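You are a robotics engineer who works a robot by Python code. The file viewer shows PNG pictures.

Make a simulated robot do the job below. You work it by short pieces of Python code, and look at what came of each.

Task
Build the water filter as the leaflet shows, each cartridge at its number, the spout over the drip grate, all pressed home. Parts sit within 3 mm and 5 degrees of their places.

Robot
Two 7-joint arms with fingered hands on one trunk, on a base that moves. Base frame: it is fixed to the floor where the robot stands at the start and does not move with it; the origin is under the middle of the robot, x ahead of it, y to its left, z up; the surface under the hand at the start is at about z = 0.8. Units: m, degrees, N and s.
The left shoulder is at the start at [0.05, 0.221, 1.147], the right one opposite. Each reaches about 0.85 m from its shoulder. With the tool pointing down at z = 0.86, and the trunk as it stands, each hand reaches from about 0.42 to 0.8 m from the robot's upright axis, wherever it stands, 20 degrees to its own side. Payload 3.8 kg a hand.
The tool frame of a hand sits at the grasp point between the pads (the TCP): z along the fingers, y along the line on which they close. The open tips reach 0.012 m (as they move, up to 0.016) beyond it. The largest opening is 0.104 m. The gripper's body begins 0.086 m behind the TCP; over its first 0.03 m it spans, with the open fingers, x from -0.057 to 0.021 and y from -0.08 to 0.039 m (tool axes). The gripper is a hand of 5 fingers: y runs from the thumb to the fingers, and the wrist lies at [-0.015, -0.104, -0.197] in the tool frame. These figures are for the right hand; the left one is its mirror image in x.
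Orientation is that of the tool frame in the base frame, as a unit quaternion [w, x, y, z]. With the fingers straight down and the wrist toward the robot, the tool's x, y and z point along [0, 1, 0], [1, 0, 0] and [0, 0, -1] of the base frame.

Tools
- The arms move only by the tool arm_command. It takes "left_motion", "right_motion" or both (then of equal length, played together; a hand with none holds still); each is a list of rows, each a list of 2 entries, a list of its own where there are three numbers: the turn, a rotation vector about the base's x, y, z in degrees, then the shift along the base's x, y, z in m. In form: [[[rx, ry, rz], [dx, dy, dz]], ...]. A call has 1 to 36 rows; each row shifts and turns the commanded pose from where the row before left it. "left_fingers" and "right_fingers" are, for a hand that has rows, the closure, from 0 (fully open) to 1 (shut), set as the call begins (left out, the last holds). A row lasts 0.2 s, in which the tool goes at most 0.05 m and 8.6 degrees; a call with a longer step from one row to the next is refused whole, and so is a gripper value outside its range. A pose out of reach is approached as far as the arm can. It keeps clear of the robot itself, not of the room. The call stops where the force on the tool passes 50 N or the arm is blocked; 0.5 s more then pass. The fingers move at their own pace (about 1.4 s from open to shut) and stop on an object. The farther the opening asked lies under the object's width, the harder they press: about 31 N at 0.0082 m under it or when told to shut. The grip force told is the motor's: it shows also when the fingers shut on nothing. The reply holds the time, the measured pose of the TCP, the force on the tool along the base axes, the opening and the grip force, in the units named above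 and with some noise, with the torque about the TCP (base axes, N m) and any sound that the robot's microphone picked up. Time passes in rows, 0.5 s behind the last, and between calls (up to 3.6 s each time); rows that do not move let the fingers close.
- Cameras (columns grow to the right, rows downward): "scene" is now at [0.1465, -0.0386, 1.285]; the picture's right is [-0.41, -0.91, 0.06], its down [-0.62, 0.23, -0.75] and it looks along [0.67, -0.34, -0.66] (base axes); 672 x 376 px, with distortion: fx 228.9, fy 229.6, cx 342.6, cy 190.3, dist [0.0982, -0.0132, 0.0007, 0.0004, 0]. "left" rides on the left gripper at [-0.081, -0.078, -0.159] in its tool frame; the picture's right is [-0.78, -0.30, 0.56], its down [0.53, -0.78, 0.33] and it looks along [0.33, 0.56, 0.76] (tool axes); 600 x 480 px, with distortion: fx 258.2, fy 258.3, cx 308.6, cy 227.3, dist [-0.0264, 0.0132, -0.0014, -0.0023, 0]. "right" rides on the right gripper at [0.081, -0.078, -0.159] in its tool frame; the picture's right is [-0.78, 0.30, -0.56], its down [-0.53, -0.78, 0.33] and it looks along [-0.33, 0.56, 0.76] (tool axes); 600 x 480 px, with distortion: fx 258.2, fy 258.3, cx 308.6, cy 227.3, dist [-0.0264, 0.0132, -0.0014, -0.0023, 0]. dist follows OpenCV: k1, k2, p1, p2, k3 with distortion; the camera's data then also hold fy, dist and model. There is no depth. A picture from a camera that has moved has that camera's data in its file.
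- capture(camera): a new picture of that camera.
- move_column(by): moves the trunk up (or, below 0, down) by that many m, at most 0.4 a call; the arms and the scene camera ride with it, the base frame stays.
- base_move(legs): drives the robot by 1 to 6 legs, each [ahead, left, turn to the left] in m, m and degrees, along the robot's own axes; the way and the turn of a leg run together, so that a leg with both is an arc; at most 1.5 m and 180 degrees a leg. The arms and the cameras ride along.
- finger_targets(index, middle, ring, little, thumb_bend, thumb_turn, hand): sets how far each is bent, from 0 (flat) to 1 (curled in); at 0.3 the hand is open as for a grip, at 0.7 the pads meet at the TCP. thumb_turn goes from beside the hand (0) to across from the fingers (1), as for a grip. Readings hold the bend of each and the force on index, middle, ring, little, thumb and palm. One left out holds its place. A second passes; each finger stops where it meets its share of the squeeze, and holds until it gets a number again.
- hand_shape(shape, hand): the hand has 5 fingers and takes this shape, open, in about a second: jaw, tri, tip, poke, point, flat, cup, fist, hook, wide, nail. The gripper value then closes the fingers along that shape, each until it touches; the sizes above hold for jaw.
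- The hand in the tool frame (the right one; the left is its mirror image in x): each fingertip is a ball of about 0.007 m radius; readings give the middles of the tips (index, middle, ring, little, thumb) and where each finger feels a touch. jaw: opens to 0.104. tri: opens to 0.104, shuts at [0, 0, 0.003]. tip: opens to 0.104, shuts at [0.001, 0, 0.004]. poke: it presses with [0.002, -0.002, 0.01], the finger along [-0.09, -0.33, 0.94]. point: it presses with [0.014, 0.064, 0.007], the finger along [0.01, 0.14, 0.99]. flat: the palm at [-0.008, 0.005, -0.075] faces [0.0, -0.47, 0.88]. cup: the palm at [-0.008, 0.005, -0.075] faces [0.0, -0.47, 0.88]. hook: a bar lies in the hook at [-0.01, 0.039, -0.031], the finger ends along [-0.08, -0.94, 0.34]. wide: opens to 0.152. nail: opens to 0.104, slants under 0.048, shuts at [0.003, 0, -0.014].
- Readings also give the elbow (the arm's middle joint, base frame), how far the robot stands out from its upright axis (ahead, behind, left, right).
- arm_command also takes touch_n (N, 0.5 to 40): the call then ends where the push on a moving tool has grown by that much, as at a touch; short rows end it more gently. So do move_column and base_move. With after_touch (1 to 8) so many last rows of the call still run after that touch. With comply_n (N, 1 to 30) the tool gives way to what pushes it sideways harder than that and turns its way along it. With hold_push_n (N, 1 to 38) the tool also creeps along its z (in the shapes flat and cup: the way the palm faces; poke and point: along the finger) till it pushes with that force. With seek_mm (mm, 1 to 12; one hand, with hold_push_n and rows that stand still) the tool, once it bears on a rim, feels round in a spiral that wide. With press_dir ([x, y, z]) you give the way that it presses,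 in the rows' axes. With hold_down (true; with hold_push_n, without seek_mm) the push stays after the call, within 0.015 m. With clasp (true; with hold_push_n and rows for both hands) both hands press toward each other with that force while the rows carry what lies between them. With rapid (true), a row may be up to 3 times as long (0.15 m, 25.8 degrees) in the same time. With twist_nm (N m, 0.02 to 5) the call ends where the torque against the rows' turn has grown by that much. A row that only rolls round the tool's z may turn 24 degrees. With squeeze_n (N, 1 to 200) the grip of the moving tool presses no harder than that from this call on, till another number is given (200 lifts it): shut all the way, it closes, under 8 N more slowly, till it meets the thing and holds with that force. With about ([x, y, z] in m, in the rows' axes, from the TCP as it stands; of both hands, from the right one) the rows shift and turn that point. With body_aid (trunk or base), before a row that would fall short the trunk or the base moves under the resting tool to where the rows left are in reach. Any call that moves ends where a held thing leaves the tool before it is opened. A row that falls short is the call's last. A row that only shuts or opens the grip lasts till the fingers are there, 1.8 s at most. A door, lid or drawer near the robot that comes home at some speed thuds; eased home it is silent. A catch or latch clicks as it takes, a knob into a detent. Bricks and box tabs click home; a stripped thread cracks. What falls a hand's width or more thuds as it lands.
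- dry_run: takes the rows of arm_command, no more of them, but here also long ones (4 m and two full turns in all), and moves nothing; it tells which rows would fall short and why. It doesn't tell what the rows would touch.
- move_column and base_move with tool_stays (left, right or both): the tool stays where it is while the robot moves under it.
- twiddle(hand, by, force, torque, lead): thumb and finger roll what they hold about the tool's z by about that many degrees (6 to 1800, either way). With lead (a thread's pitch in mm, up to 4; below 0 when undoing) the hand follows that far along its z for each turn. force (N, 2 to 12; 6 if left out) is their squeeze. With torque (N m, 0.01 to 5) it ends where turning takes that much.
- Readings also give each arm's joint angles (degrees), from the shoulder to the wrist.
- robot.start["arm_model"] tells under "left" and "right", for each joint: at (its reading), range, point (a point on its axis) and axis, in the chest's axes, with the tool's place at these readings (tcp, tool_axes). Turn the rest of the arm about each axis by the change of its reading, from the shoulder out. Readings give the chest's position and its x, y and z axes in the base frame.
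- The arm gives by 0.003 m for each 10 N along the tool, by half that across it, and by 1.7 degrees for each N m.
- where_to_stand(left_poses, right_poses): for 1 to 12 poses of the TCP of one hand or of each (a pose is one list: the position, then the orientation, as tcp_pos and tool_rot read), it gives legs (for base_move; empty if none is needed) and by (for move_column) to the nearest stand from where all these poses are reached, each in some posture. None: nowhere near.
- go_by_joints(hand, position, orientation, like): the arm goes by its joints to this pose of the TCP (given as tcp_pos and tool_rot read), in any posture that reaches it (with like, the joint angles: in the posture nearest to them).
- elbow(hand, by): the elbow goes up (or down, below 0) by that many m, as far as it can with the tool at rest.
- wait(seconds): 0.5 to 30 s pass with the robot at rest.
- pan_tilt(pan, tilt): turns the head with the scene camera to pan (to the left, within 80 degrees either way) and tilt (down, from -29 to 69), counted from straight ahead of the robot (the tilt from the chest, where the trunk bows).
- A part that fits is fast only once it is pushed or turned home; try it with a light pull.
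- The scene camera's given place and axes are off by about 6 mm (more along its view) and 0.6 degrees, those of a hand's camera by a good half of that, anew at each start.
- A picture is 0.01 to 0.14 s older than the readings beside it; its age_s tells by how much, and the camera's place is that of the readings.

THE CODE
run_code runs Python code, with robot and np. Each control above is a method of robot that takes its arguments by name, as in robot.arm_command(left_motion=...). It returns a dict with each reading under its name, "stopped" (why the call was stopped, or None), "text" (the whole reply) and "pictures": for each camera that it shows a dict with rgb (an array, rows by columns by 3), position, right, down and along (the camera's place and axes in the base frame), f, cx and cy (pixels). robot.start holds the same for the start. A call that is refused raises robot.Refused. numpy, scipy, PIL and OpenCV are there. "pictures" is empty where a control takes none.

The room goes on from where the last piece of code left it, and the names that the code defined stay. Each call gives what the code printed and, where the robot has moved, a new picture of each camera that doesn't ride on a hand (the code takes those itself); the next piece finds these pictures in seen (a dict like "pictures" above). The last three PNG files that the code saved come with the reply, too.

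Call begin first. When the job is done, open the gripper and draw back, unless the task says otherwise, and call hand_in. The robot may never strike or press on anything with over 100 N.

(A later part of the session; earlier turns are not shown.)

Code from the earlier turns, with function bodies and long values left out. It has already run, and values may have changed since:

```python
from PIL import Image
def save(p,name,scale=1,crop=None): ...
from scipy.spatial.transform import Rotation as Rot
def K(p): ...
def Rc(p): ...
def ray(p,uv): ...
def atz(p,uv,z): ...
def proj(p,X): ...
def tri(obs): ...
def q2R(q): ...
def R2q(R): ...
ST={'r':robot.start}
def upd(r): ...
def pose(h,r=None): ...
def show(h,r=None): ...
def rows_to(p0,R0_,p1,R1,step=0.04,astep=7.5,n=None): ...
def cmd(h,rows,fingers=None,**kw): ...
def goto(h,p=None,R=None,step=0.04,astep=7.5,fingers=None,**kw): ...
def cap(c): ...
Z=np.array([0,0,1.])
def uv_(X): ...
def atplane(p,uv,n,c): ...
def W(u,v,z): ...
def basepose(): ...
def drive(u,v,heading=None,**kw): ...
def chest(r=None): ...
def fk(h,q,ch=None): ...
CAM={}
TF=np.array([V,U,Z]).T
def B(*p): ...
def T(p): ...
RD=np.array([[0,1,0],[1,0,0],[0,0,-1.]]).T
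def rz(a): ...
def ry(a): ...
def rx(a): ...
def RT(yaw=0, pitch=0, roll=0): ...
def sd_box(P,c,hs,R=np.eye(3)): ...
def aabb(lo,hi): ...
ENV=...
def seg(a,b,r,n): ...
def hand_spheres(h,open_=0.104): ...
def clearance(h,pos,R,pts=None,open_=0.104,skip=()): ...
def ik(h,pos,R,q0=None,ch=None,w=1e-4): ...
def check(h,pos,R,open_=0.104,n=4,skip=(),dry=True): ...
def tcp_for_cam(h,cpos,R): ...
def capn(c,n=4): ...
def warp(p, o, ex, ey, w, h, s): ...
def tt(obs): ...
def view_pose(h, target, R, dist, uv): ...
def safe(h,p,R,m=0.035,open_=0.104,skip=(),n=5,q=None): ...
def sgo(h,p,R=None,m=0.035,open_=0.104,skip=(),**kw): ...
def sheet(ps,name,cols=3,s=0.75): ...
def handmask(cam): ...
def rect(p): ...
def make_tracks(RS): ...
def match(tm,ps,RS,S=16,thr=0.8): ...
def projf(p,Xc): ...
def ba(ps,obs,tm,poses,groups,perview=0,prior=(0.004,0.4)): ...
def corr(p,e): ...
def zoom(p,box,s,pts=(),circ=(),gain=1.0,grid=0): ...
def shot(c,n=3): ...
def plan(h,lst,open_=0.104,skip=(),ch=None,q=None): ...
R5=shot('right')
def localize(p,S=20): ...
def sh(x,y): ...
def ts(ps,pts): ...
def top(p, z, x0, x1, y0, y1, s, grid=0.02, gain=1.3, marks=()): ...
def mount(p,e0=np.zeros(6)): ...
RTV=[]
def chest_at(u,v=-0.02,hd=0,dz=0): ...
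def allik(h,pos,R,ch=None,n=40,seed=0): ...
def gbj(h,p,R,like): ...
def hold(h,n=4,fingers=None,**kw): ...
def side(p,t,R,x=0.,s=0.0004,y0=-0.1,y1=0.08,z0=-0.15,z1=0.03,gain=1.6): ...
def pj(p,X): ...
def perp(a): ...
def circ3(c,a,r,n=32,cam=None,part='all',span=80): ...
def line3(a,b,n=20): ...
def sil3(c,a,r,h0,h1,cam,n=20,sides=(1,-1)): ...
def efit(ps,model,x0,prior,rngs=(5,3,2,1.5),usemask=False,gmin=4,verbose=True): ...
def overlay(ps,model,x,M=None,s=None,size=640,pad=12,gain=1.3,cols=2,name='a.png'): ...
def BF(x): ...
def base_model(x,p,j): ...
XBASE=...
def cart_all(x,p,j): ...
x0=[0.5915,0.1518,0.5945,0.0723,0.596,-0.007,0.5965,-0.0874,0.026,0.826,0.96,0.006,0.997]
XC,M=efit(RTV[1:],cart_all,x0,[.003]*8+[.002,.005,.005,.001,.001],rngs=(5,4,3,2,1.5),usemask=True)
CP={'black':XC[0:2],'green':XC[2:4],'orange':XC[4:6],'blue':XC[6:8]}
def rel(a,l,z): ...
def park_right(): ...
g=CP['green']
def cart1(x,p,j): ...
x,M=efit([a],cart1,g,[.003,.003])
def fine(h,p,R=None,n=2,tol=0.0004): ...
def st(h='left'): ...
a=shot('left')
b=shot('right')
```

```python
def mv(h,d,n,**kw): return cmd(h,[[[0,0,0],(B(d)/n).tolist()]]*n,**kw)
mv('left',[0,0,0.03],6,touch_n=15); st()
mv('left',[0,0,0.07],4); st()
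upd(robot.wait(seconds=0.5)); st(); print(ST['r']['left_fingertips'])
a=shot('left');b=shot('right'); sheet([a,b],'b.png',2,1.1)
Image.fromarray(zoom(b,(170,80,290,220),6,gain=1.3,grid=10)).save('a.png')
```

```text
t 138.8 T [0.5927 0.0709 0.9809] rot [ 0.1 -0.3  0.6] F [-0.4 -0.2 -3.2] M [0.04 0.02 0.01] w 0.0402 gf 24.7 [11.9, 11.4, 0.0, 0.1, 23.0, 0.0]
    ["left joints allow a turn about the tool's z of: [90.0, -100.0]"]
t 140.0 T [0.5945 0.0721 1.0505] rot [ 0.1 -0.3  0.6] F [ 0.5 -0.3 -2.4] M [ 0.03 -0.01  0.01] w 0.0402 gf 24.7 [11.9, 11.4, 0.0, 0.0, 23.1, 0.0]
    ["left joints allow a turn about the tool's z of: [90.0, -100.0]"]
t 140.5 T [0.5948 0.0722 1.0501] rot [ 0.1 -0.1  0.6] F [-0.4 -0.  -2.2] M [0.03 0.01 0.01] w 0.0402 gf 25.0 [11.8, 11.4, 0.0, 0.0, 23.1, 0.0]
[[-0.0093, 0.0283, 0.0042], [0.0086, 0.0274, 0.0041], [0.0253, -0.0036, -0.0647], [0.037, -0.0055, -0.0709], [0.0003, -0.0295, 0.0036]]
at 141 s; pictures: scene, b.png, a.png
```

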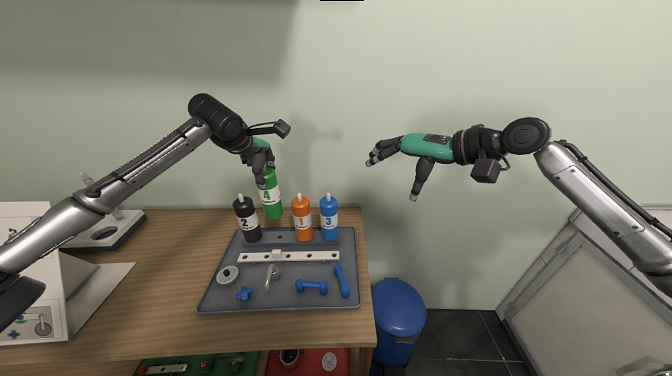

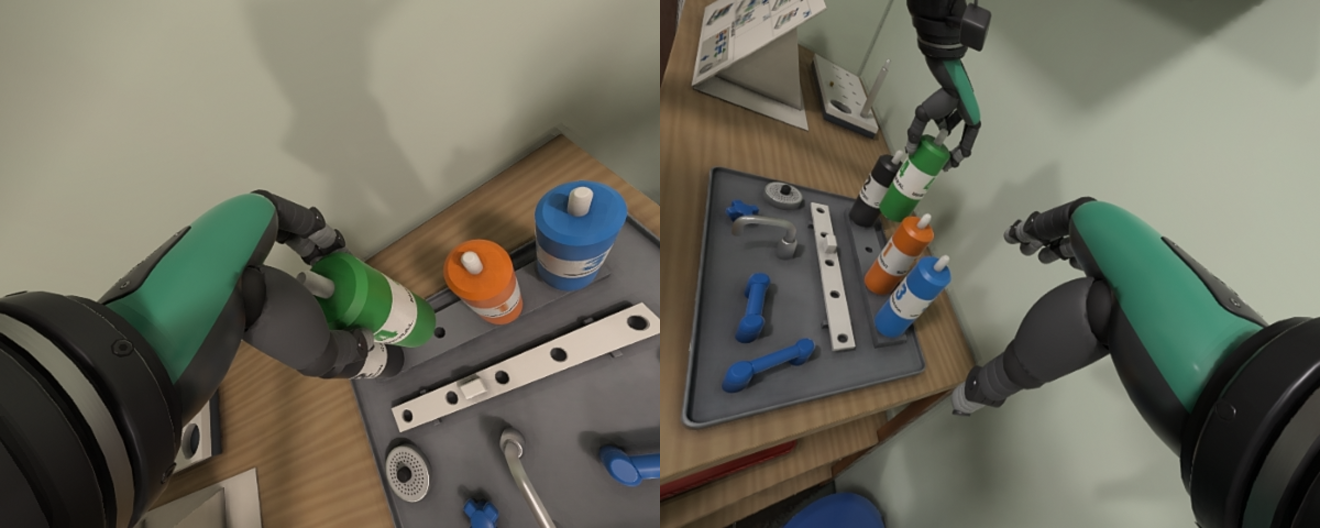

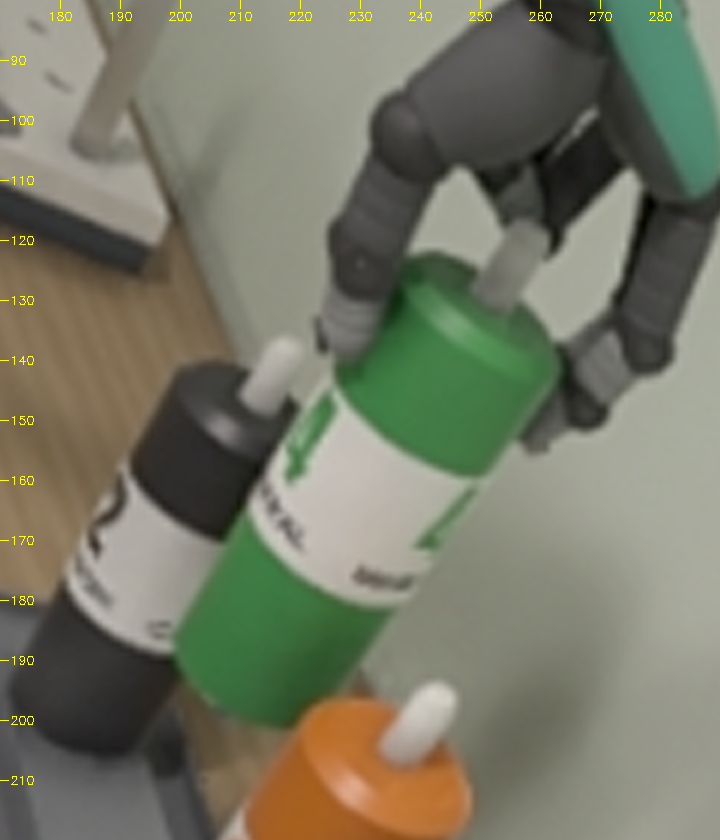

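```python
del ENV['green']
sgo('left',B(0.594,0.073,1.165),RT(),open_=0.06,m=0.03); upd(robot.wait(seconds=0.5)); st()
a=shot('left');b=shot('right')
CR_=XC[8]; CLEN=XC[10]-XC[9]
def axis(ax,ay): 
    v=B(ax,ay,1); return v/np.linalg.norm(v)
def cartfree(x,p,j):
    # x: bottom centre of body (T frame), lean in v, lean in u
    c=B(x[:3]); ax=axis(x[3],x[4]); r=CR_
    return sil3(c,ax,r,0.004,CLEN-0.035,p,24)+sil3(c,ax,0.0058,0.150,0.165,p,6)+[circ3(c,ax,r,16,p,'near',70),circ3(c+ax*0.0525,ax,r,10,p,'near',50),circ3(c+ax*0.1035,ax,r,10,p,'near',50)]
def cartfree0(x,p,j): return cartfree(x,p,j)[:5]
t=T(pose('left')[0])
x,M=efit([a,b],cartfree0,[t[0],t[1],t[2]-0.124,0,0],[.004,.004,.003,.03,.03],rngs=(6,4,3,2,1.5))
overlay([a,b],cartfree,x,None,size=650,pad=25);
```

```text
t 142.3 T [0.5944 0.0714 1.1643] rot [-0.4 -0.2 -0.4] F [ 0.3 -1.  -2. ] M [ 0.03  0.04 -0.02] w 0.0401 gf 25.1 [11.9, 11.3, 0.0, 0.1, 23.0, 0.0]
n 143 med px 0.27 x [ 0.5952  0.0735  1.0384 -0.0262 -0.0133] sd [0.0001 0.0002 0.0004 0.0028 0.0028]
at 142 s; pictures: scene, a.png
```

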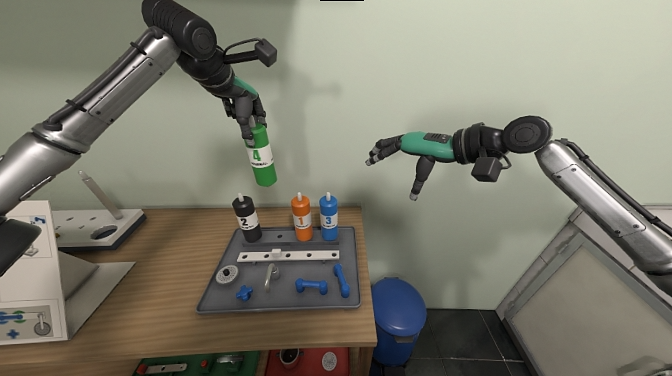

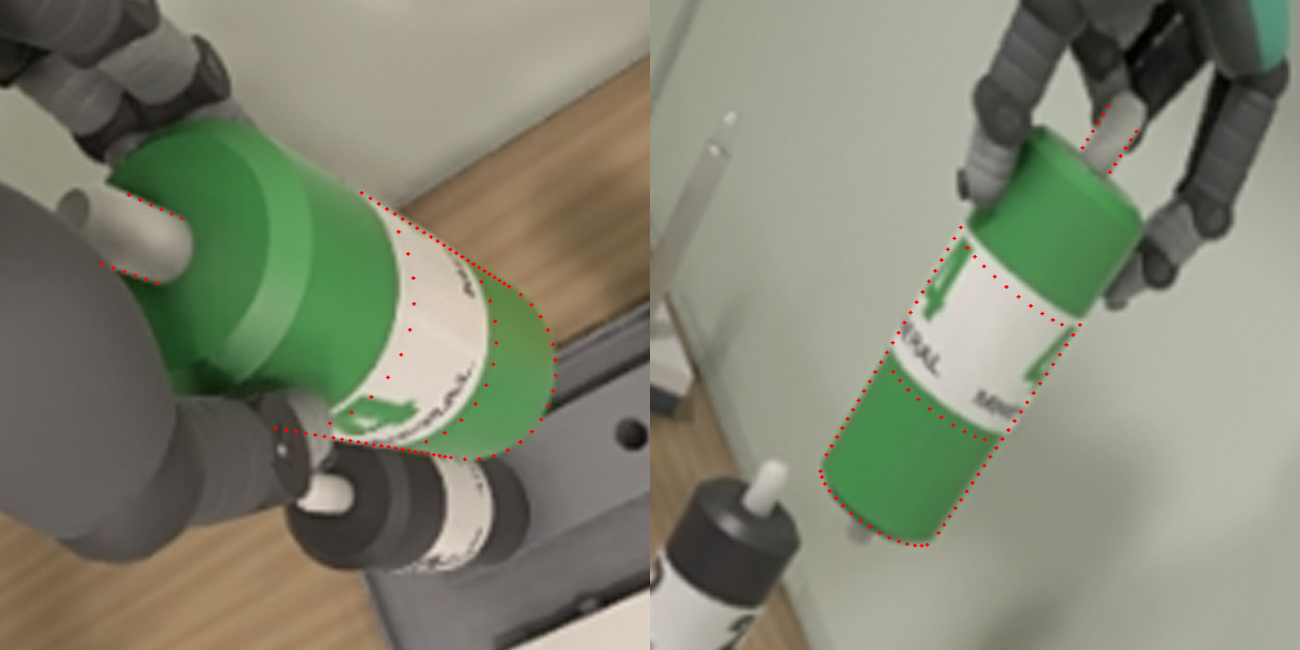

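```python
def cartfull(x,p,j,d=None):
    d=x[5:] if d is None else d
    c=B(x[:3]); ax=axis(x[3],x[4]); r=d[0]
    return sil3(c,ax,r,0.004,0.105,p,24)+sil3(c,ax,0.0058,0.150,0.162,p,6)+[circ3(c,ax,r,16,p,'near',70),circ3(c+ax*d[1],ax,r,14,p,'near',60),circ3(c+ax*d[2],ax,r,14,p,'near',60),circ3(c+ax*d[3],ax,r,12,p,'near',50)]
x,M=efit([a,b],cartfull,list(x[:5])+[0.0257,0.059,0.110,0.139],[.004,.004,.003,.03,.03,.001,.004,.004,.003],rngs=(3,3,2,1.5))
CD=x[5:].copy()
def cartm(x,p,j): return cartfull(x,p,j,CD)
c=B(x[:3]); ax=axis(x[3],x[4])
Image.fromarray(np.hstack(overlay([a,b],cartfull,x,None,size=500,pad=25,name=None)+[zoom(b,(195,115,235,155),12.5,[(pj(b,c-ax*h)[0],(255,0,0)) for h in (0.01,0.015,0.02)],gain=1.3)])).save('a.png')
print(pj(b,c))
drive(0.42,-0.03,-48); st(); print(T(ST['r']['left_elbow']),T(pose('right')[0]))
```

```text
n 221 med px 0.23 x [ 0.5947  0.0731  1.0391 -0.0108  0.0007  0.0256  0.0556  0.1064  0.1413] sd [0.0002 0.0002 0.0004 0.0014 0.0015 0.0001 0.0004 0.0004 0.0004]
[[242.2968 145.3511]]
base at [ 0.4216 -0.0329  0.    ] -47.6
t 146.1 T [0.5874 0.6201 1.1647] rot [-0.5 -0.   0.1] F [ 0.2 -0.6 -3.2] M [-0.02  0.01  0.05] w 0.04 gf 24.9 [11.8, 11.8, 0.1, 0.0, 23.1, 0.0]
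[0.2394 0.7904 1.1999] [0.4984 0.3132 1.1113]
at 146 s; pictures: scene, a.png
```

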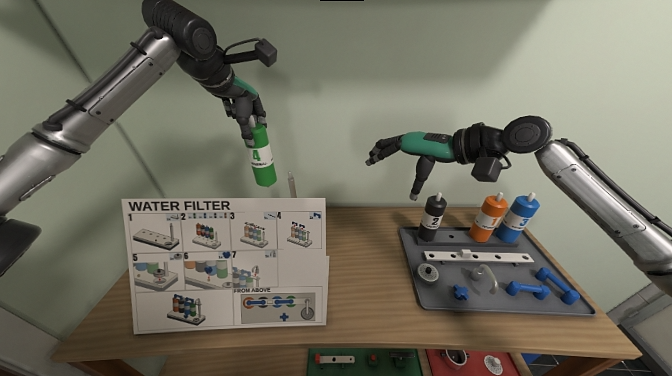

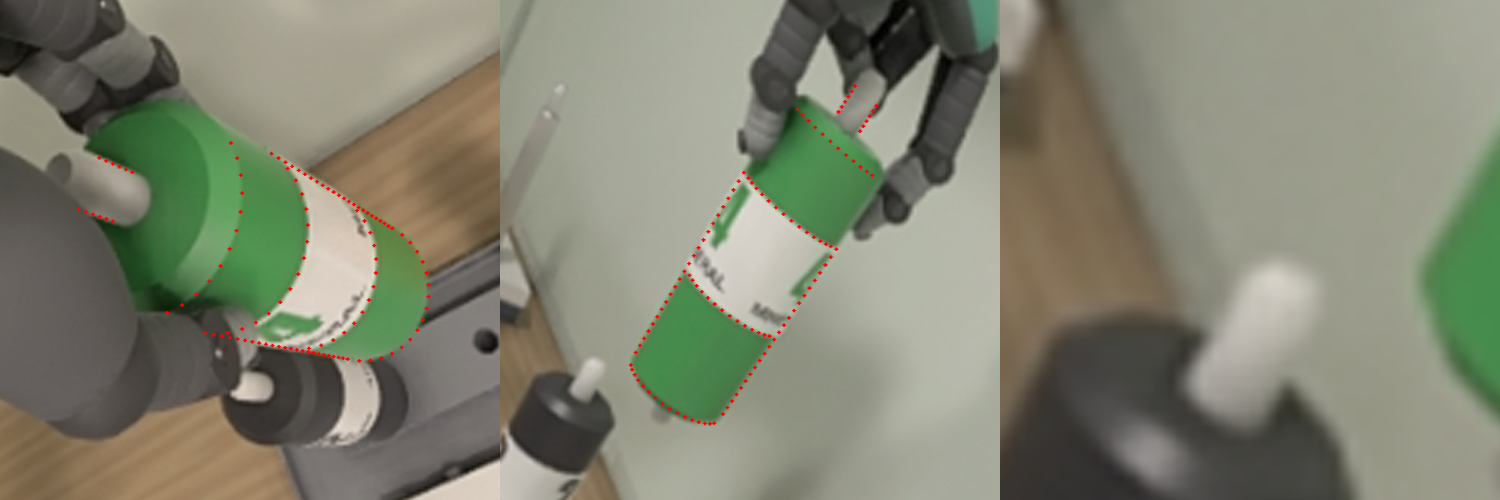

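```python
FB=BF(XBASE); SOCK={i+1:FB(0,-i*XBASE[4]) for i in range(4)}; print({k:T(v) for k,v in SOCK.items()})
print('spigot',[pj(b,c-ax*h)[0].round(1) for h in (0.01,0.015,0.02)])
Image.fromarray(zoom(b,(220,130,260,170),12.5,[(pj(b,c-ax*h)[0],(255,0,0)) for h in (0.01,0.015,0.02)],gain=1.3)).save('a.png')
plan('left',[(SOCK[4]+Z*0.3,RT()),(SOCK[4]+Z*0.16,RT()),(SOCK[4]+Z*0.125,RT())],0.05)
cands=[(B(0.63,0.42,0.95),RT(65,35)),(B(0.64,0.44,0.92),RT(60,45)),(B(0.66,0.44,0.92),RT(50,35,10)),(B(0.66,0.45,0.90),RT(60,50))]
plan('right',cands)
for p,R in cands:
    c_=p+R@CAM['right'][0]; Rk=R@CAM['right'][1]; print(T(c_),projf(R5,(np.array([SOCK[4],SOCK[1],SOCK[4]+Z*0.2,SOCK[1]+Z*0.2])-c_)@Rk).round().tolist())
```

```text
{1: array([0.66  , 0.8382, 0.8445]), 2: array([0.6607, 0.7761, 0.8445]), 3: array([0.6614, 0.714 , 0.8445]), 4: array([0.6621, 0.652 , 0.8445])}
spigot [array([239.4, 149.9]), array([238. , 152.1]), array([236.5, 154.3])]
[0.662 0.652 1.144] [ 83.  26. -49.  57.  47. -80.  19.] 0.0 elb [0.26 0.75 1.22] [('wall', (0.04, 'hand4')), ('shelf', (0.069, 'hand49')), ('riser', (0.126, 'hand0'))]
[0.662 0.652 1.004] [ 69.  28. -51.  60.  44. -66.  23.] 0.0 elb [0.25 0.76 1.16] [('wall', (0.04, 'hand4')), ('riser', (0.05, 'hand0')), ('leaf', (0.073, 'arm15'))]
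[0.662 0.652 0.969] [ 66.  27. -52.  58.  43. -62.  23.] 0.0 elb [0.24 0.76 1.14] [('wall', (0.04, 'hand4')), ('leaf', (0.044, 'arm15')), ('riser', (0.044, 'hand36'))]
[0.63 0.42 0.95] [ 53.   7. -26.  43.  93. -55. -78.] 0.0 elb [0.24 0.18 1.08] [('black', (0.029, 'hand49')), ('wall', (0.062, 'hand28')), ('riser', (0.088, 'hand0'))]
[0.64 0.44 0.92] [ 51.   1. -16.  32. 101. -51. -98.] 0.0 elb [0.23 0.21 1.08] [('black', (0.016, 'hand49')), ('wall', (0.057, 'hand24')), ('table', (0.066, 'hand32'))]
[0.66 0.44 0.92] [ 55.   1. -24.  33.  91. -41. -71.] 0.0 elb [0.24 0.21 1.09] [('wall', (0.024, 'hand28')), ('black', (0.037, 'hand49')), ('leaf', (0.07, 'hand50'))]
[0.66 0.45 0.9 ] [  59.   -4.   -7.   11.  106.  -52. -116.] 0.017 elb [0.25 0.23 1.11] [('black', (0.018, 'hand49')), ('wall', (0.039, 'hand24')), ('table', (0.043, 'hand32'))]
[0.491  0.3138 1.0349] [[220.0, 211.0], [204.0, 157.0], [299.0, 99.0], [260.0, 68.0]]
[0.4861 0.3356 0.9767] [[199.0, 218.0], [171.0, 165.0], [285.0, 93.0], [232.0, 71.0]]
[0.5105 0.3631 1.0177] [[176.0, 203.0], [135.0, 140.0], [237.0, 36.0], [170.0, 5.0]]
[0.5039 0.3418 0.9419] [[189.0, 215.0], [157.0, 166.0], [280.0, 83.0], [222.0, 69.0]]
at 146 s; pictures: a.png
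```

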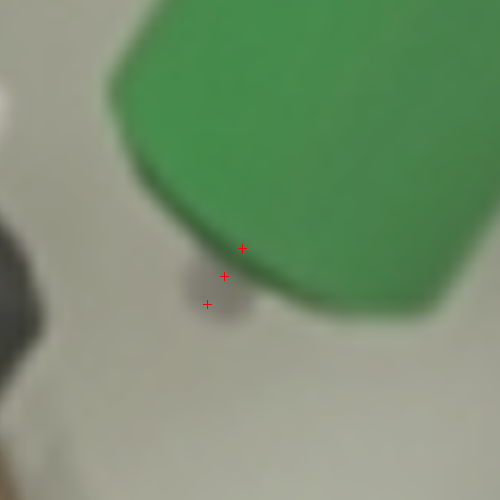

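```python
OBS_P,OBS_R=B(0.60,0.43,0.98),RT(55,32)
plan('right',[(OBS_P,OBS_R)])
sgo('left',SOCK[4]+Z*0.31,RT(),open_=0.05,m=0.03)
sgo('left',SOCK[4]+Z*0.165,RT(),open_=0.05,m=0.03)
sgo('right',OBS_P,OBS_R,m=0.03)
upd(robot.wait(seconds=0.5)); st(); print(ST['r']['left_joint angles'],T(ST['r']['left_elbow']))
a=shot('left');b=shot('right'); sheet([a,b],'b.png',2,1.1)
t=T(pose('left')[0])
x,M=efit([a,b],cartm,[t[0],t[1],t[2]-0.125,0,0],[.004,.004,.003,.03,.03],rngs=(5,4,3,2,1.5))
def base_shift(x,p,j,holes=(0,1,2,3)):
    xb=XBASE[:13].copy(); xb[:3]+=x[:3]; L=base_model(xb,p,j); return [L[i] for i in holes]+L[4:]
for p in (a,b): xs,_=efit([p],base_shift,[0,0,0],[.002,.002,.0005],rngs=(3,2,1.5),usemask=True)
both=lambda x_,p,j: cartm(x,p,j)+base_shift(np.zeros(3),p,j)
overlay([a,b],both,x,None,size=700);
```

```text
[0.6  0.43 0.98] [ 46.  19. -37.  73.  78. -41. -43.] 0.0 elb [0.2  0.13 1.06] [('prop', (0.075, 'hand32')), ('leaf', (0.08, 'hand50')), ('riser', (0.084, 'hand0'))]
t 150.7 T [0.6621 0.6521 1.0093] rot [ 0.   0.  -0.1] F [-0.2  0.4 -2.7] M [0.   0.   0.04] w 0.04 gf 24.8 [11.9, 11.6, 0.0, 0.0, 22.9, 0.0]
[69.2, 27.8, -50.5, 59.8, 43.8, -67.1, 22.4] [0.2454 0.7599 1.1579]
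n 221 med px 0.32 x [ 0.662   0.6525  0.8851 -0.0125 -0.0052] sd [0.0001 0.0001 0.0001 0.0012 0.0012]
n 129 med px 0.23 x [-0.0001 -0.0005 -0.001 ] sd [0.0001 0.0001 0.0002]
n 194 med px 0.29 x [ 0.0006 -0.0013 -0.0004] sd [0.0002 0.0003 0.0002]
at 151 s; pictures: scene, b.png, a.png
```

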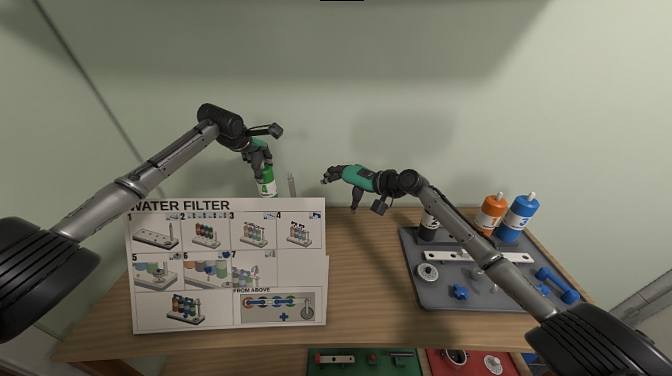

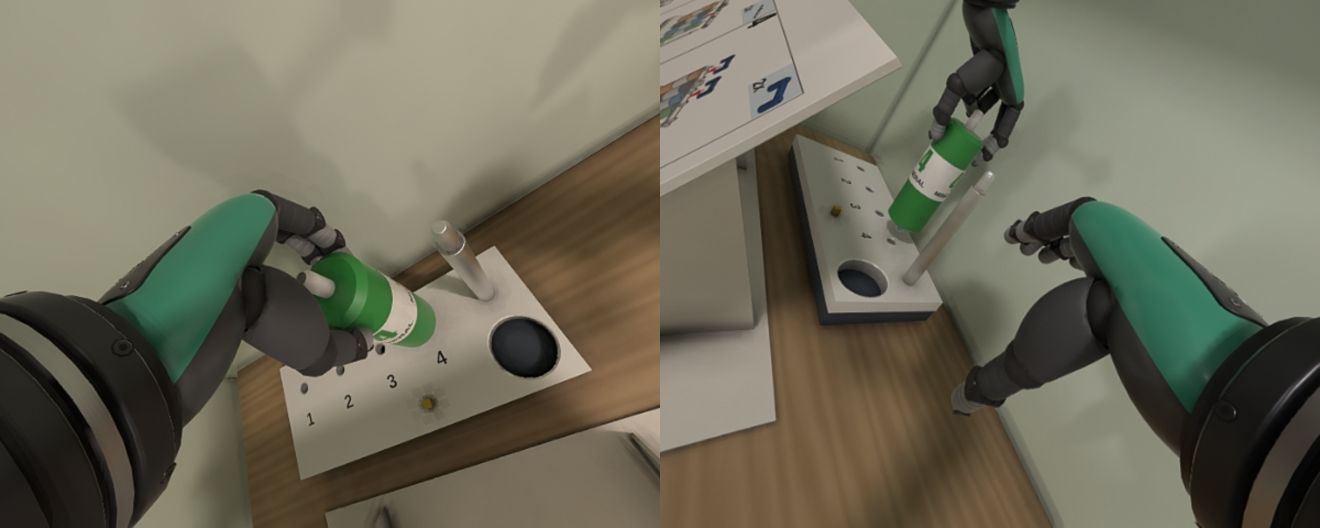

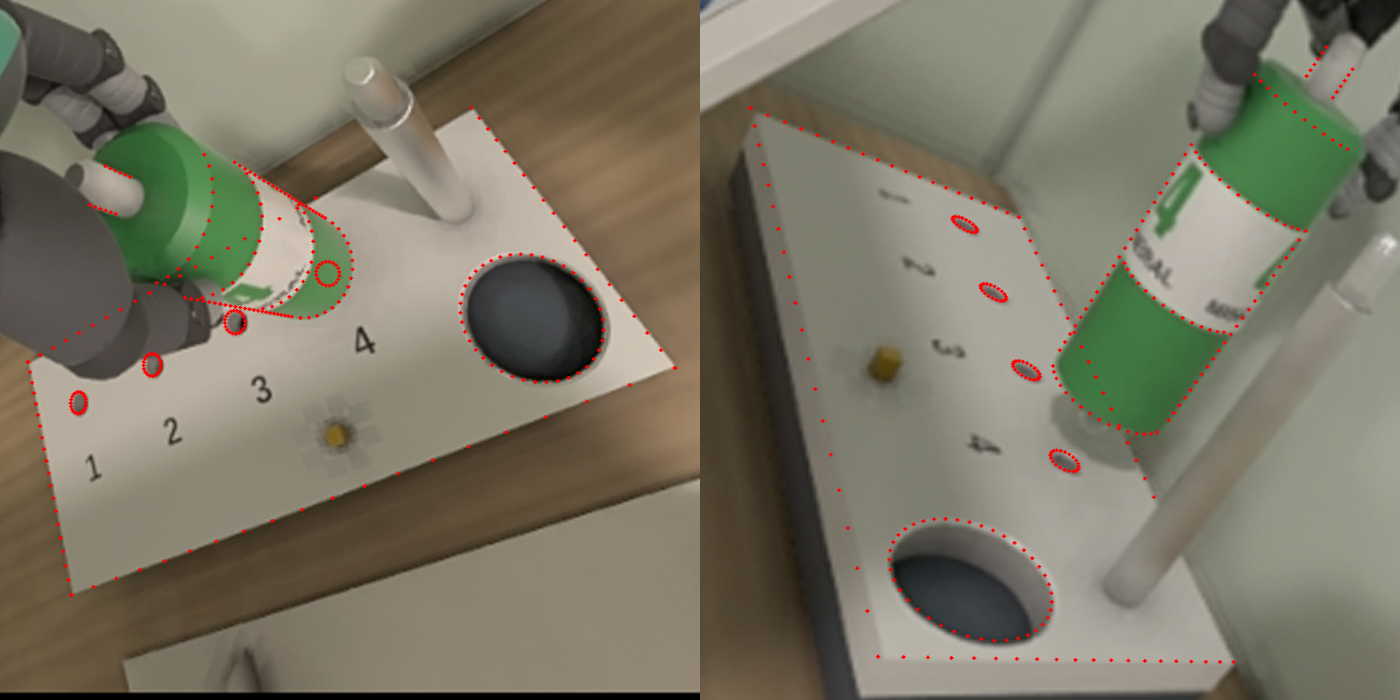

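```python
mv('left',[0,-0.0008,-0.017],4); st()
mv('left',[0,0,-0.026],13,touch_n=6); st()
a=shot('left');b=shot('right')
t=T(pose('left')[0])
x,M=efit([a,b],cartm,[t[0],t[1],t[2]-0.125,0,0],[.004,.004,.003,.03,.03],rngs=(5,4,3,2,1.5))
overlay([a,b],cartm,x,None,size=600,pad=30);
```

```text
t 152.6 T [0.6616 0.6499 0.9942] rot [-0.  -0.1 -0.1] F [-0.4  0.2 -3.2] M [ 0.   -0.01 -0.03] w 0.0393 gf 25.0 [11.8, 14.0, 0.0, 0.0, 24.2, 0.0]
    ["left joints allow a turn about the tool's z of: [40.0, -60.0]"]
STOPPED: stopped in row 9 (left hand): the force on the tool changed by as much as was asked; the commanded pose now lies on the row's line, as far along as the tool got
t 154.8 T [0.6622 0.6498 0.9823] rot [ 0.1 -0.  -0.1] F [ 1.   0.3 -3.3] M [ 0.01 -0.03 -0.01] w 0.0394 gf 24.8 [12.6, 12.2, 0.0, 0.1, 23.4, 0.0]
    ["left joints allow a turn about the tool's z of: [40.0, -60.0]", "stopped in row 9 (left hand): the force on the tool changed by as much as was asked; the commanded pose now lies on the row's line, as far along as the tool got"]
n 215 med px 0.28 x [ 0.6623  0.6514  0.8574 -0.0108 -0.0149] sd [0.0001 0.0001 0.0001 0.0011 0.0012]
at 155 s; pictures: scene, a.png
```

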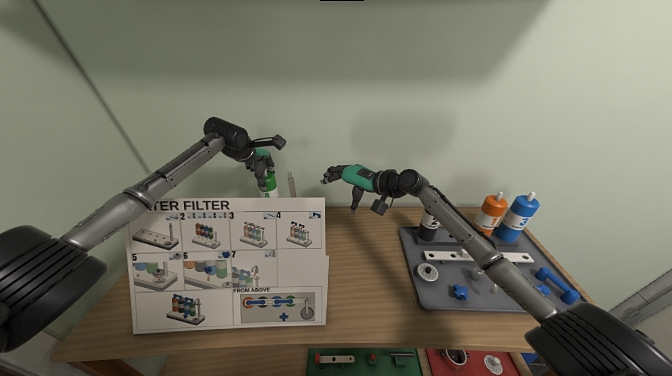

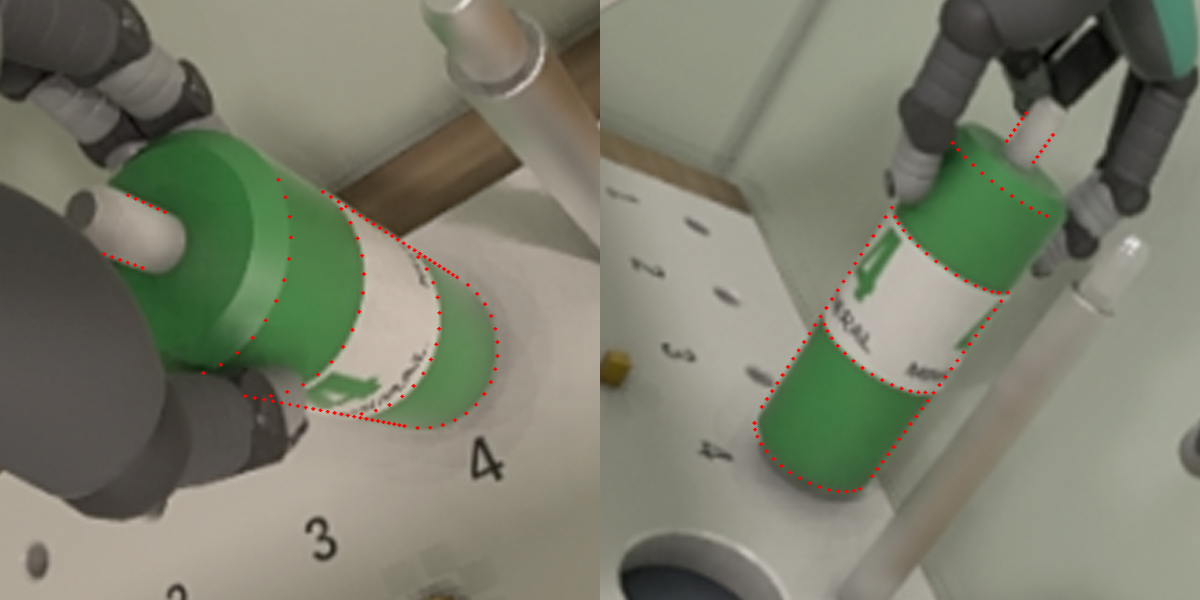

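```python
for i in range(4):
    r=mv('left',[0,0.0002,-0.004],4,touch_n=15); st()
    if r['stopped']: break
```

```text
t 156.0 T [0.661  0.6506 0.98  ] rot [-0.  -0.1 -0.1] F [ 0.5 -0.3  1. ] M [-0.03 -0.08  0.  ] w 0.0394 gf 25.2 [12.6, 12.4, 0.0, 0.1, 23.5, 0.0]
    ["left joints allow a turn about the tool's z of: [40.0, -60.0]"]
t 157.0 T [0.6601 0.6498 0.978 ] rot [-0.1 -0.2 -0.1] F [0.2 0.6 5.3] M [-0.02 -0.02  0.04] w 0.0394 gf 25.2 [12.3, 13.0, 0.1, 0.1, 24.0, 0.0]
    ["left joints allow a turn about the tool's z of: [40.0, -60.0]"]
t 158.2 T [0.6605 0.6493 0.9766] rot [-0.2 -0.2  0.1] F [-0.6 -0.2  9.7] M [-0.04  0.01  0.  ] w 0.0394 gf 25.0 [12.1, 13.7, 0.0, 0.0, 24.6, 0.1]
    ["left joints allow a turn about the tool's z of: [40.0, -60.0]"]
t 159.1 T [0.6605 0.6504 0.9759] rot [-0.1 -0.5  0.1] F [-1.3  0.1 13.4] M [-0.01  0.08  0.03] w 0.0397 gf 24.8 [12.2, 13.8, 0.1, 0.1, 25.3, 0.0]
    ["left joints allow a turn about the tool's z of: [40.0, -60.0]"]
at 159 s; pictures: scene
```

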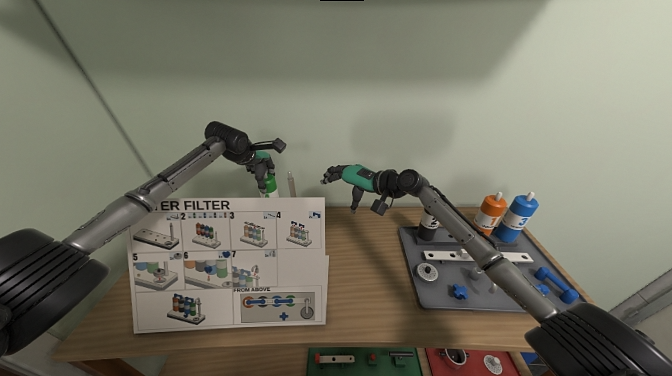

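```python
def meas_cart(x0=None,pic=True):
    global a,b
    a=shot('left');b=shot('right'); t=T(pose('left')[0])
    x,M=efit([a,b],cartm,[t[0],t[1],t[2]-0.123,0,0] if x0 is None else x0,[.004,.004,.004,.03,.03],rngs=(5,4,3,2,1.5))
    if pic: overlay([a,b],cartm,x,None,size=600,pad=30)
    return x
x=meas_cart(); print(ST['r']['left_fingertips'])
for p in (a,b): xs,_=efit([p],base_shift,[0,0,0],[.002,.002,.0005],rngs=(3,2,1.5),usemask=True)
```

```text
n 218 med px 0.27 x [ 0.6618  0.6519  0.8537 -0.0186 -0.0132] sd [0.0001 0.0001 0.0001 0.001  0.0011]
[[-0.0093, 0.0283, 0.0042], [0.0094, 0.028, 0.0031], [0.0253, -0.0036, -0.0647], [0.037, -0.0055, -0.0709], [0.0001, -0.0294, 0.0037]]
n 134 med px 0.27 x [ 0.0006  0.0006 -0.0007] sd [0.0001 0.0001 0.0001]
n 171 med px 0.31 x [ 0.0006 -0.0002  0.0007] sd [0.0002 0.0003 0.0002]
at 159 s; pictures: a.png
```

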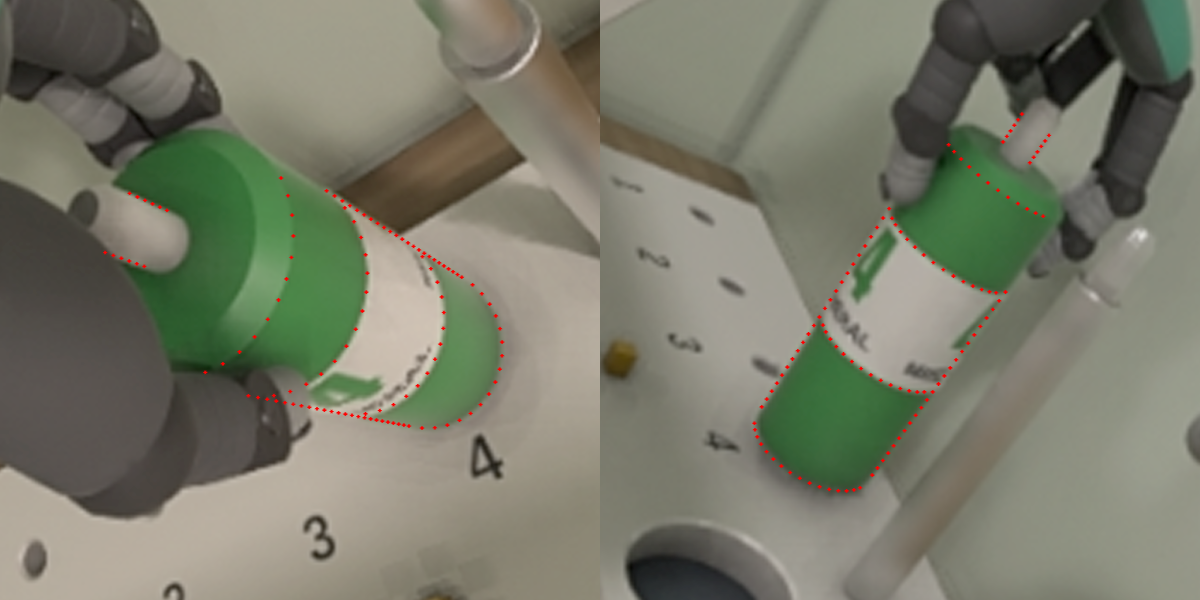

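```python
hold('left',1,1.0,squeeze_n=200); st()
for i in range(4):
    r=mv('left',[0.0003,0.0003,-0.004],4,touch_n=20); st()
    if r['stopped'] or r['left_contact_force'][2]>26: break
x=meas_cart()
```

```text
t 159.7 T [0.6604 0.6504 0.9758] rot [-0.1 -0.3  0.1] F [-0.2  0.3 13.4] M [-0.    0.04 -0.01] w 0.0394 gf 30.8 [15.3, 14.9, 0.1, 0.0, 30.3, 0.2]
    ["left joints allow a turn about the tool's z of: [40.0, -60.0]"]
t 160.7 T [0.6618 0.6497 0.9718] rot [-0.1 -0.3  0.1] F [ 0.2  0.8 13.7] M [0.   0.09 0.07] w 0.0389 gf 31.1 [16.3, 16.0, 0.0, 0.0, 31.1, 0.0]
    ["left joints allow a turn about the tool's z of: [40.0, -60.0]", 'heard: snap']
t 161.8 T [0.6621 0.6496 0.9713] rot [-0.1 -0.5  0.1] F [-0.4  0.3 17.3] M [-0.01  0.11  0.05] w 0.0392 gf 30.9 [16.2, 16.0, 0.1, 0.1, 31.4, 0.0]
    ["left joints allow a turn about the tool's z of: [40.0, -60.0]"]
t 162.8 T [0.6622 0.6507 0.9719] rot [-0.2 -0.6 -0.1] F [-2.4  1.9 24.5] M [0.01 0.22 0.05] w 0.0397 gf 30.8 [15.9, 15.8, 0.1, 0.1, 32.4, 0.0]
    ["left joints allow a turn about the tool's z of: [40.0, -60.0]"]
t 163.8 T [0.6624 0.6505 0.9714] rot [-0.2 -0.8  0.1] F [-1.1  2.7 27.2] M [0.03 0.15 0.03] w 0.0398 gf 31.0 [16.0, 16.1, 0.0, 0.0, 32.7, 0.0]
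    ["left joints allow a turn about the tool's z of: [40.0, -60.0]"]
n 220 med px 0.35 x [ 0.6623  0.6516  0.8484 -0.0073 -0.0025] sd [0.0001 0.0001 0.0001 0.0012 0.0012]
at 164 s; pictures: scene, a.png
```

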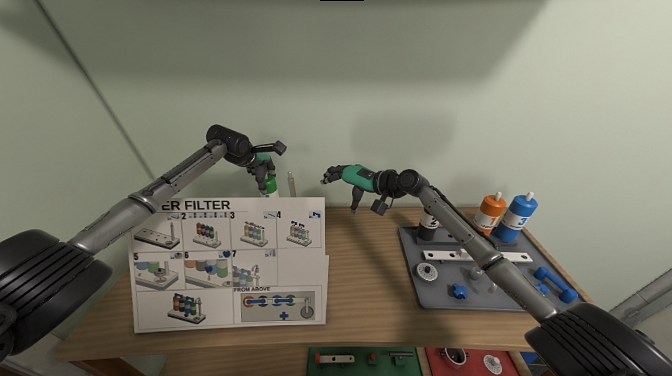

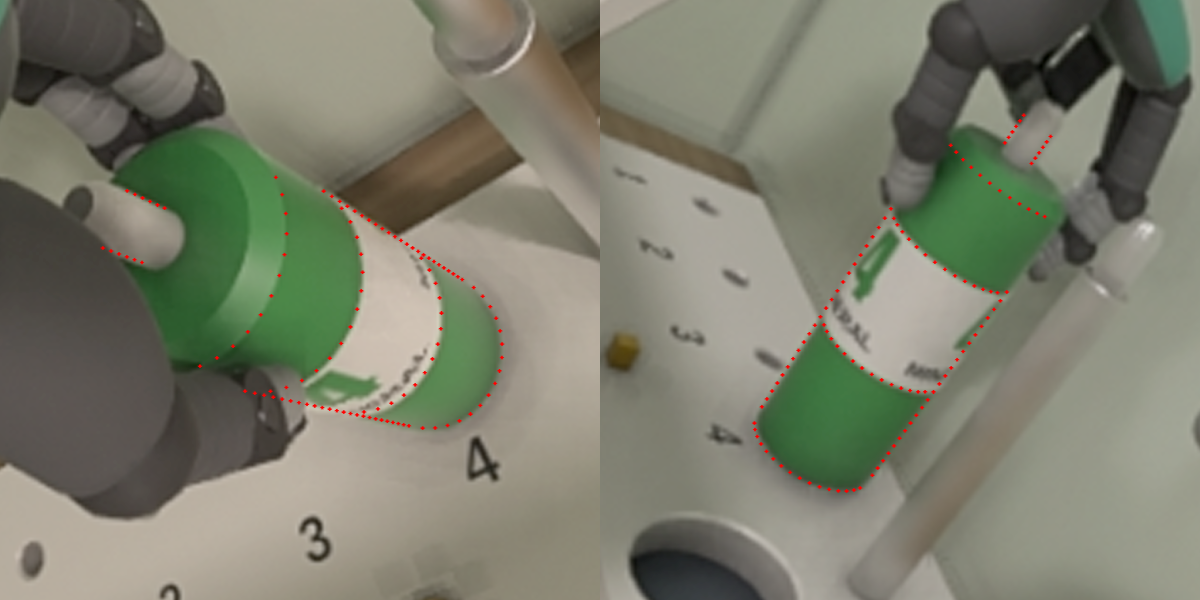

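```python
def Fz(h='left'): return ST['r'][h+'_contact_force'][2]
def ease(target=0.,h='left',k=0.00058,n=3):
    for i in range(n):
        d=(Fz(h)-target)*k
        if abs(d)<0.0008: break
        mv(h,[0,0,d],max(2,int(abs(d)/0.004)+1))
ease(-1); st()
mv('left',[0,0,0.004],2); st()
x=meas_cart(pic=False)
ease(-1); st()
hold('left',3,0.3); st()
mv('left',[0,0,0.08],5,touch_n=8); st()
upd(robot.wait(seconds=0.5))
x=meas_cart(x)
```

```text
t 166.3 T [0.6626 0.6517 0.9722] rot [-0.1  0.   0.1] F [ 0.8 -1.  -0.7] M [-0.05 -0.05  0.  ] w 0.0388 gf 30.9 [15.7, 14.2, 0.1, 0.0, 29.2, 0.0]
    ["left joints allow a turn about the tool's z of: [40.0, -60.0]"]
t 166.9 T [0.6625 0.6518 0.9725] rot [ 0.   0.  -0.1] F [ 0.9 -1.4 -5.9] M [-0.01 -0.1  -0.01] w 0.0387 gf 31.3 [15.7, 13.8, 0.1, 0.0, 28.3, 0.0]
    ["left joints allow a turn about the tool's z of: [40.0, -60.0]"]
n 215 med px 0.23 x [ 0.6627  0.6514  0.8477 -0.0062  0.0022] sd [0.0001 0.0001 0.0001 0.001  0.0011]
t 168.0 T [0.6624 0.6519 0.9723] rot [ 0.1 -0.1  0.2] F [ 0.4 -0.1 -0.5] M [ 0.   -0.06  0.03] w 0.0387 gf 30.8 [15.7, 14.0, 0.0, 0.0, 28.4, 0.0]
    ["left joints allow a turn about the tool's z of: [40.0, -60.0]"]
t 170.0 T [0.6616 0.6512 0.9707] rot [ 0.   0.  -0.1] F [-0.3 -0.6  0.6] M [-0.01 -0.04 -0.01] w 0.0717 gf 0.0 [0.0, 0.0, 0.0, 0.0, 0.0, 0.0]
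    ["left joints allow a turn about the tool's z of: [40.0, -60.0]"]
t 173.8 T [0.663  0.6525 1.0493] rot [-0.  -0.1  0.1] F [-0.6  0.5  1. ] M [ 0.01  0.01 -0.01] w 0.0717 gf 0.1 [0.0, 0.0, 0.0, 0.0, 0.0, 0.1]
    ["left joints allow a turn about the tool's z of: [50.0, -60.0]"]
n 215 med px 0.36 x [ 0.6631  0.6502  0.8497 -0.0204  0.0024] sd [0.0002 0.0002 0.0001 0.0015 0.0014]
at 174 s; pictures: scene, a.png
```

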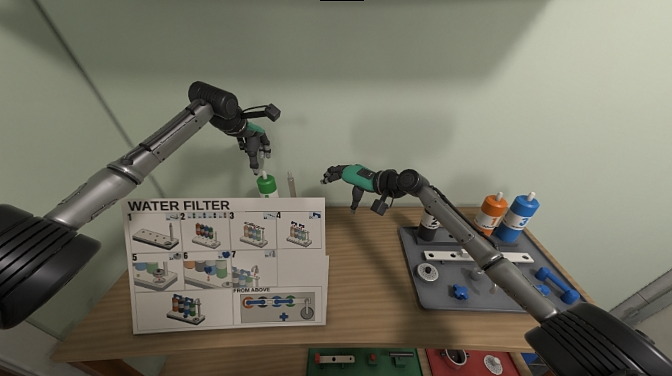

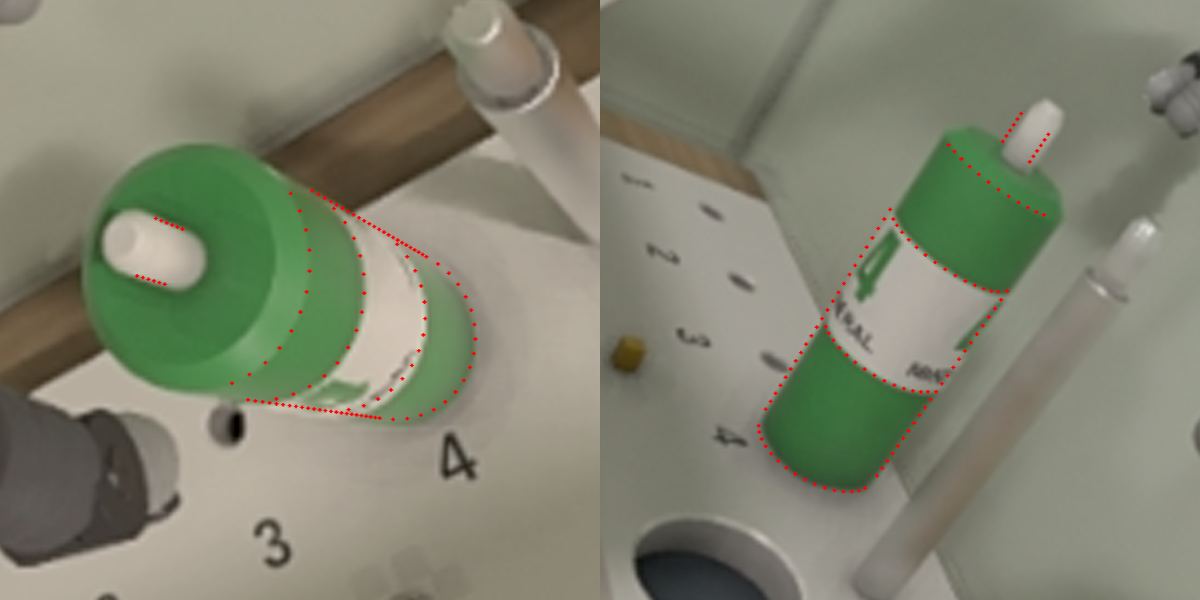

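```python
def topm(x,p,j):
    c=B(x[0],x[1],x[2]); r_=B(x[3],x[4],x[5])
    return [circ3(c,Z,0.0058,10,p,'near',70),circ3(c,Z,x[6],14,p,'near',70),circ3(r_,Z,x[7],14,p,'near',70)]+sil3(r_,Z,x[7],-0.14,-0.01,p,20)+sil3(c,Z,0.0256,-0.03,-0.008,p,10)+sil3(c,Z,0.0058,0.004,0.018,p,8)
xr,M=efit([a,b],topm,[0.662,0.6515,0.995,0.663,0.578,0.995,0.021,0.009],[.002,.002,.003,.002,.002,.003,.002,.001],rngs=(3,2,1.5))
Image.fromarray(np.hstack([zoom(p,(pj(p,B(0.662,0.615,1.0))[0][0]-w,pj(p,B(0.662,0.615,1.0))[0][1]-w)+tuple(pj(p,B(0.662,0.615,1.0))[0]+w),300/w,[(q,(255,0,0)) for q in pj(p,np.vstack([l[0][::3] for l in topm(xr,p,0)[:3]]))],gain=1.2)[:590,:590] for p,w in ((a,90),(b,40))])).save('a.png')
ENV['c4']=aabb([0.638,0.628,0.8],[0.686,0.676,1.01])
def to_tray(u,z=1.165):
    park_right()
    sgo('left',B(T(pose('left')[0])[0],T(pose('left')[0])[1],1.12),RT(),open_=0.08,m=0.025)
    sgo('left',rel(0.615,0.2,1.13),RT(),open_=0.08,m=0.025)
    drive(u,-0.03,-48)
to_tray(-0.27)
print(ST['r']['stands out'],T(ST['r']['right_elbow']))
```

```text
n 212 med px 0.25 x [0.6602 0.6506 0.9965 0.6651 0.5773 0.995  0.0209 0.0091] sd [0.0001 0.0001 0.0002 0.0002 0.0001 0.0002 0.0002 0.0001]
base at [-0.2747 -0.0259  0.    ] -47.5
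[0.686, 0.384, 0.454, 0.502] [ 0.1559 -0.6963  1.1003]
at 183 s; pictures: scene, a.png
```

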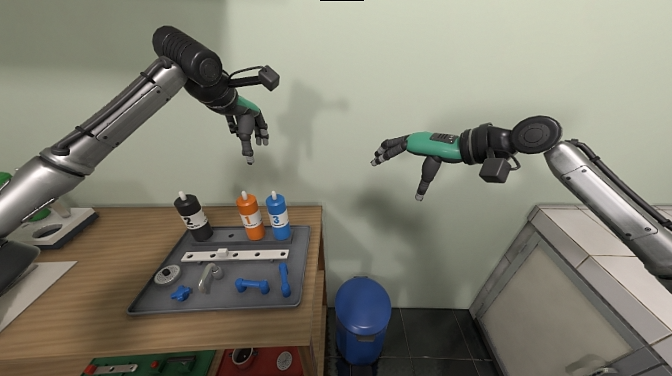

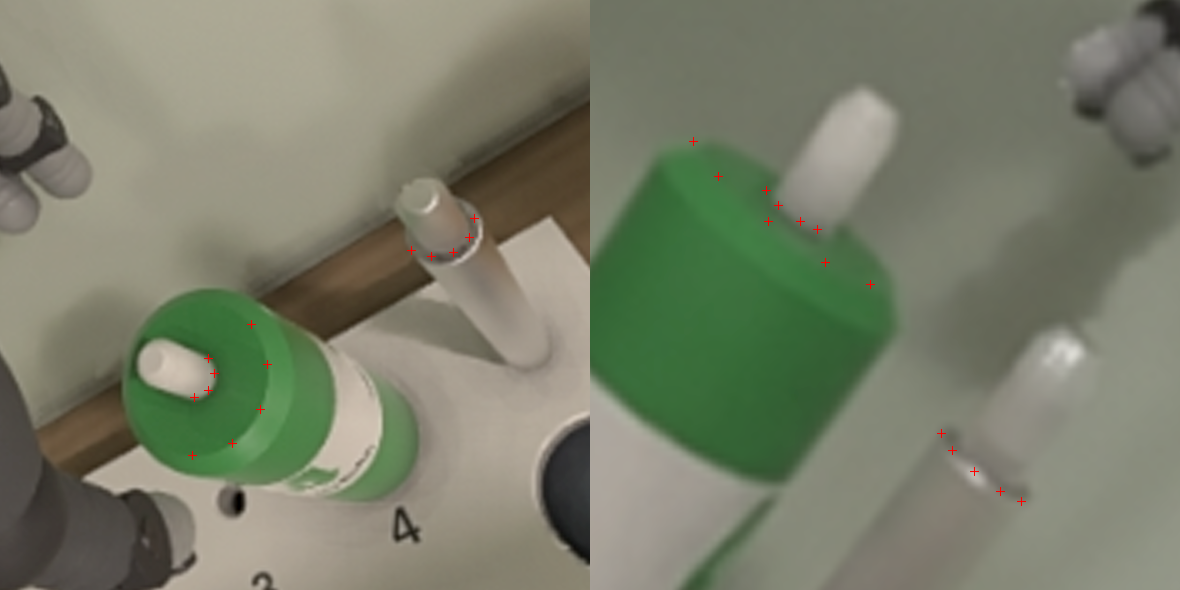

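```python
def pick_cart(name):
    global a,b
    g=CP[name]
    hold('left',1,0.25)
    assert sgo('left',B(g[0],g[1],1.04),RT(),open_=0.08,m=0.02)
    upd(robot.wait(seconds=0.5)); a=shot('left')
    x,M=efit([a],cart1,g,[.003,.003]); assert np.linalg.norm(x-g)<0.004
    x=0.6*x+0.4*g
    r=goto('left',B(x[0],x[1],0.952),RT(),step=0.01,touch_n=5); st()
    assert not r['stopped']
    hold('left',1,1.0,squeeze_n=200); hold('left',2); st()
    assert ST['r']['left_finger_force']>20 and ST['r']['left_gripper_width']>0.03
    r=mv('left',[0,0,0.03],6,touch_n=15); st(); assert not r['stopped']
    del ENV[name]
    mv('left',[0,0,0.05],3)
    assert sgo('left',B(x[0],x[1],1.168),RT(),open_=0.06,m=0.03); upd(robot.wait(seconds=0.5)); st()
    return meas_cart()
x=pick_cart('blue')
```

```text
n 78 med px 0.23 x [ 0.5967 -0.0863] sd [0.0001 0.0001]
t 189.3 T [ 0.597  -0.0873  0.9537] rot [0.1 0.2 0.5] F [-0.1  0.1  0. ] M [ 0.03 -0.01 -0.01] w 0.0758 gf 0.1 [0.0, 0.1, 0.0, 0.1, 0.0, 0.0]
    ["left joints allow a turn about the tool's z of: [80.0, -90.0]"]
t 191.9 T [ 0.597  -0.0873  0.9536] rot [0.1 0.5 0.2] F [0.  0.5 1.3] M [-0.    0.01  0.03] w 0.039 gf 30.1 [15.0, 15.0, 0.0, 0.0, 29.4, 0.0]
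    ["left joints allow a turn about the tool's z of: [80.0, -90.0]"]
t 193.5 T [ 0.597  -0.0875  0.9826] rot [0.1 0.3 0.3] F [ 0.7 -0.2 -2. ] M [-0.01  0.01 -0.02] w 0.0382 gf 31.4 [14.9, 14.5, 0.0, 0.0, 28.9, 0.1]
    ["left joints allow a turn about the tool's z of: [80.0, -90.0]"]
t 196.3 T [ 0.5975 -0.0859  1.1681] rot [ 0.1 -0.  -0.2] F [ 0.8  0.  -2.9] M [-0.01 -0.    0.03] w 0.0382 gf 31.3 [15.0, 14.2, 0.0, 0.0, 28.7, 0.0]
n 223 med px 0.3 x [ 0.5996 -0.0864  1.0393 -0.0173  0.0002] sd [0.0001 0.0001 0.0001 0.0012 0.0012]
at 196 s; pictures: scene, a.png
```

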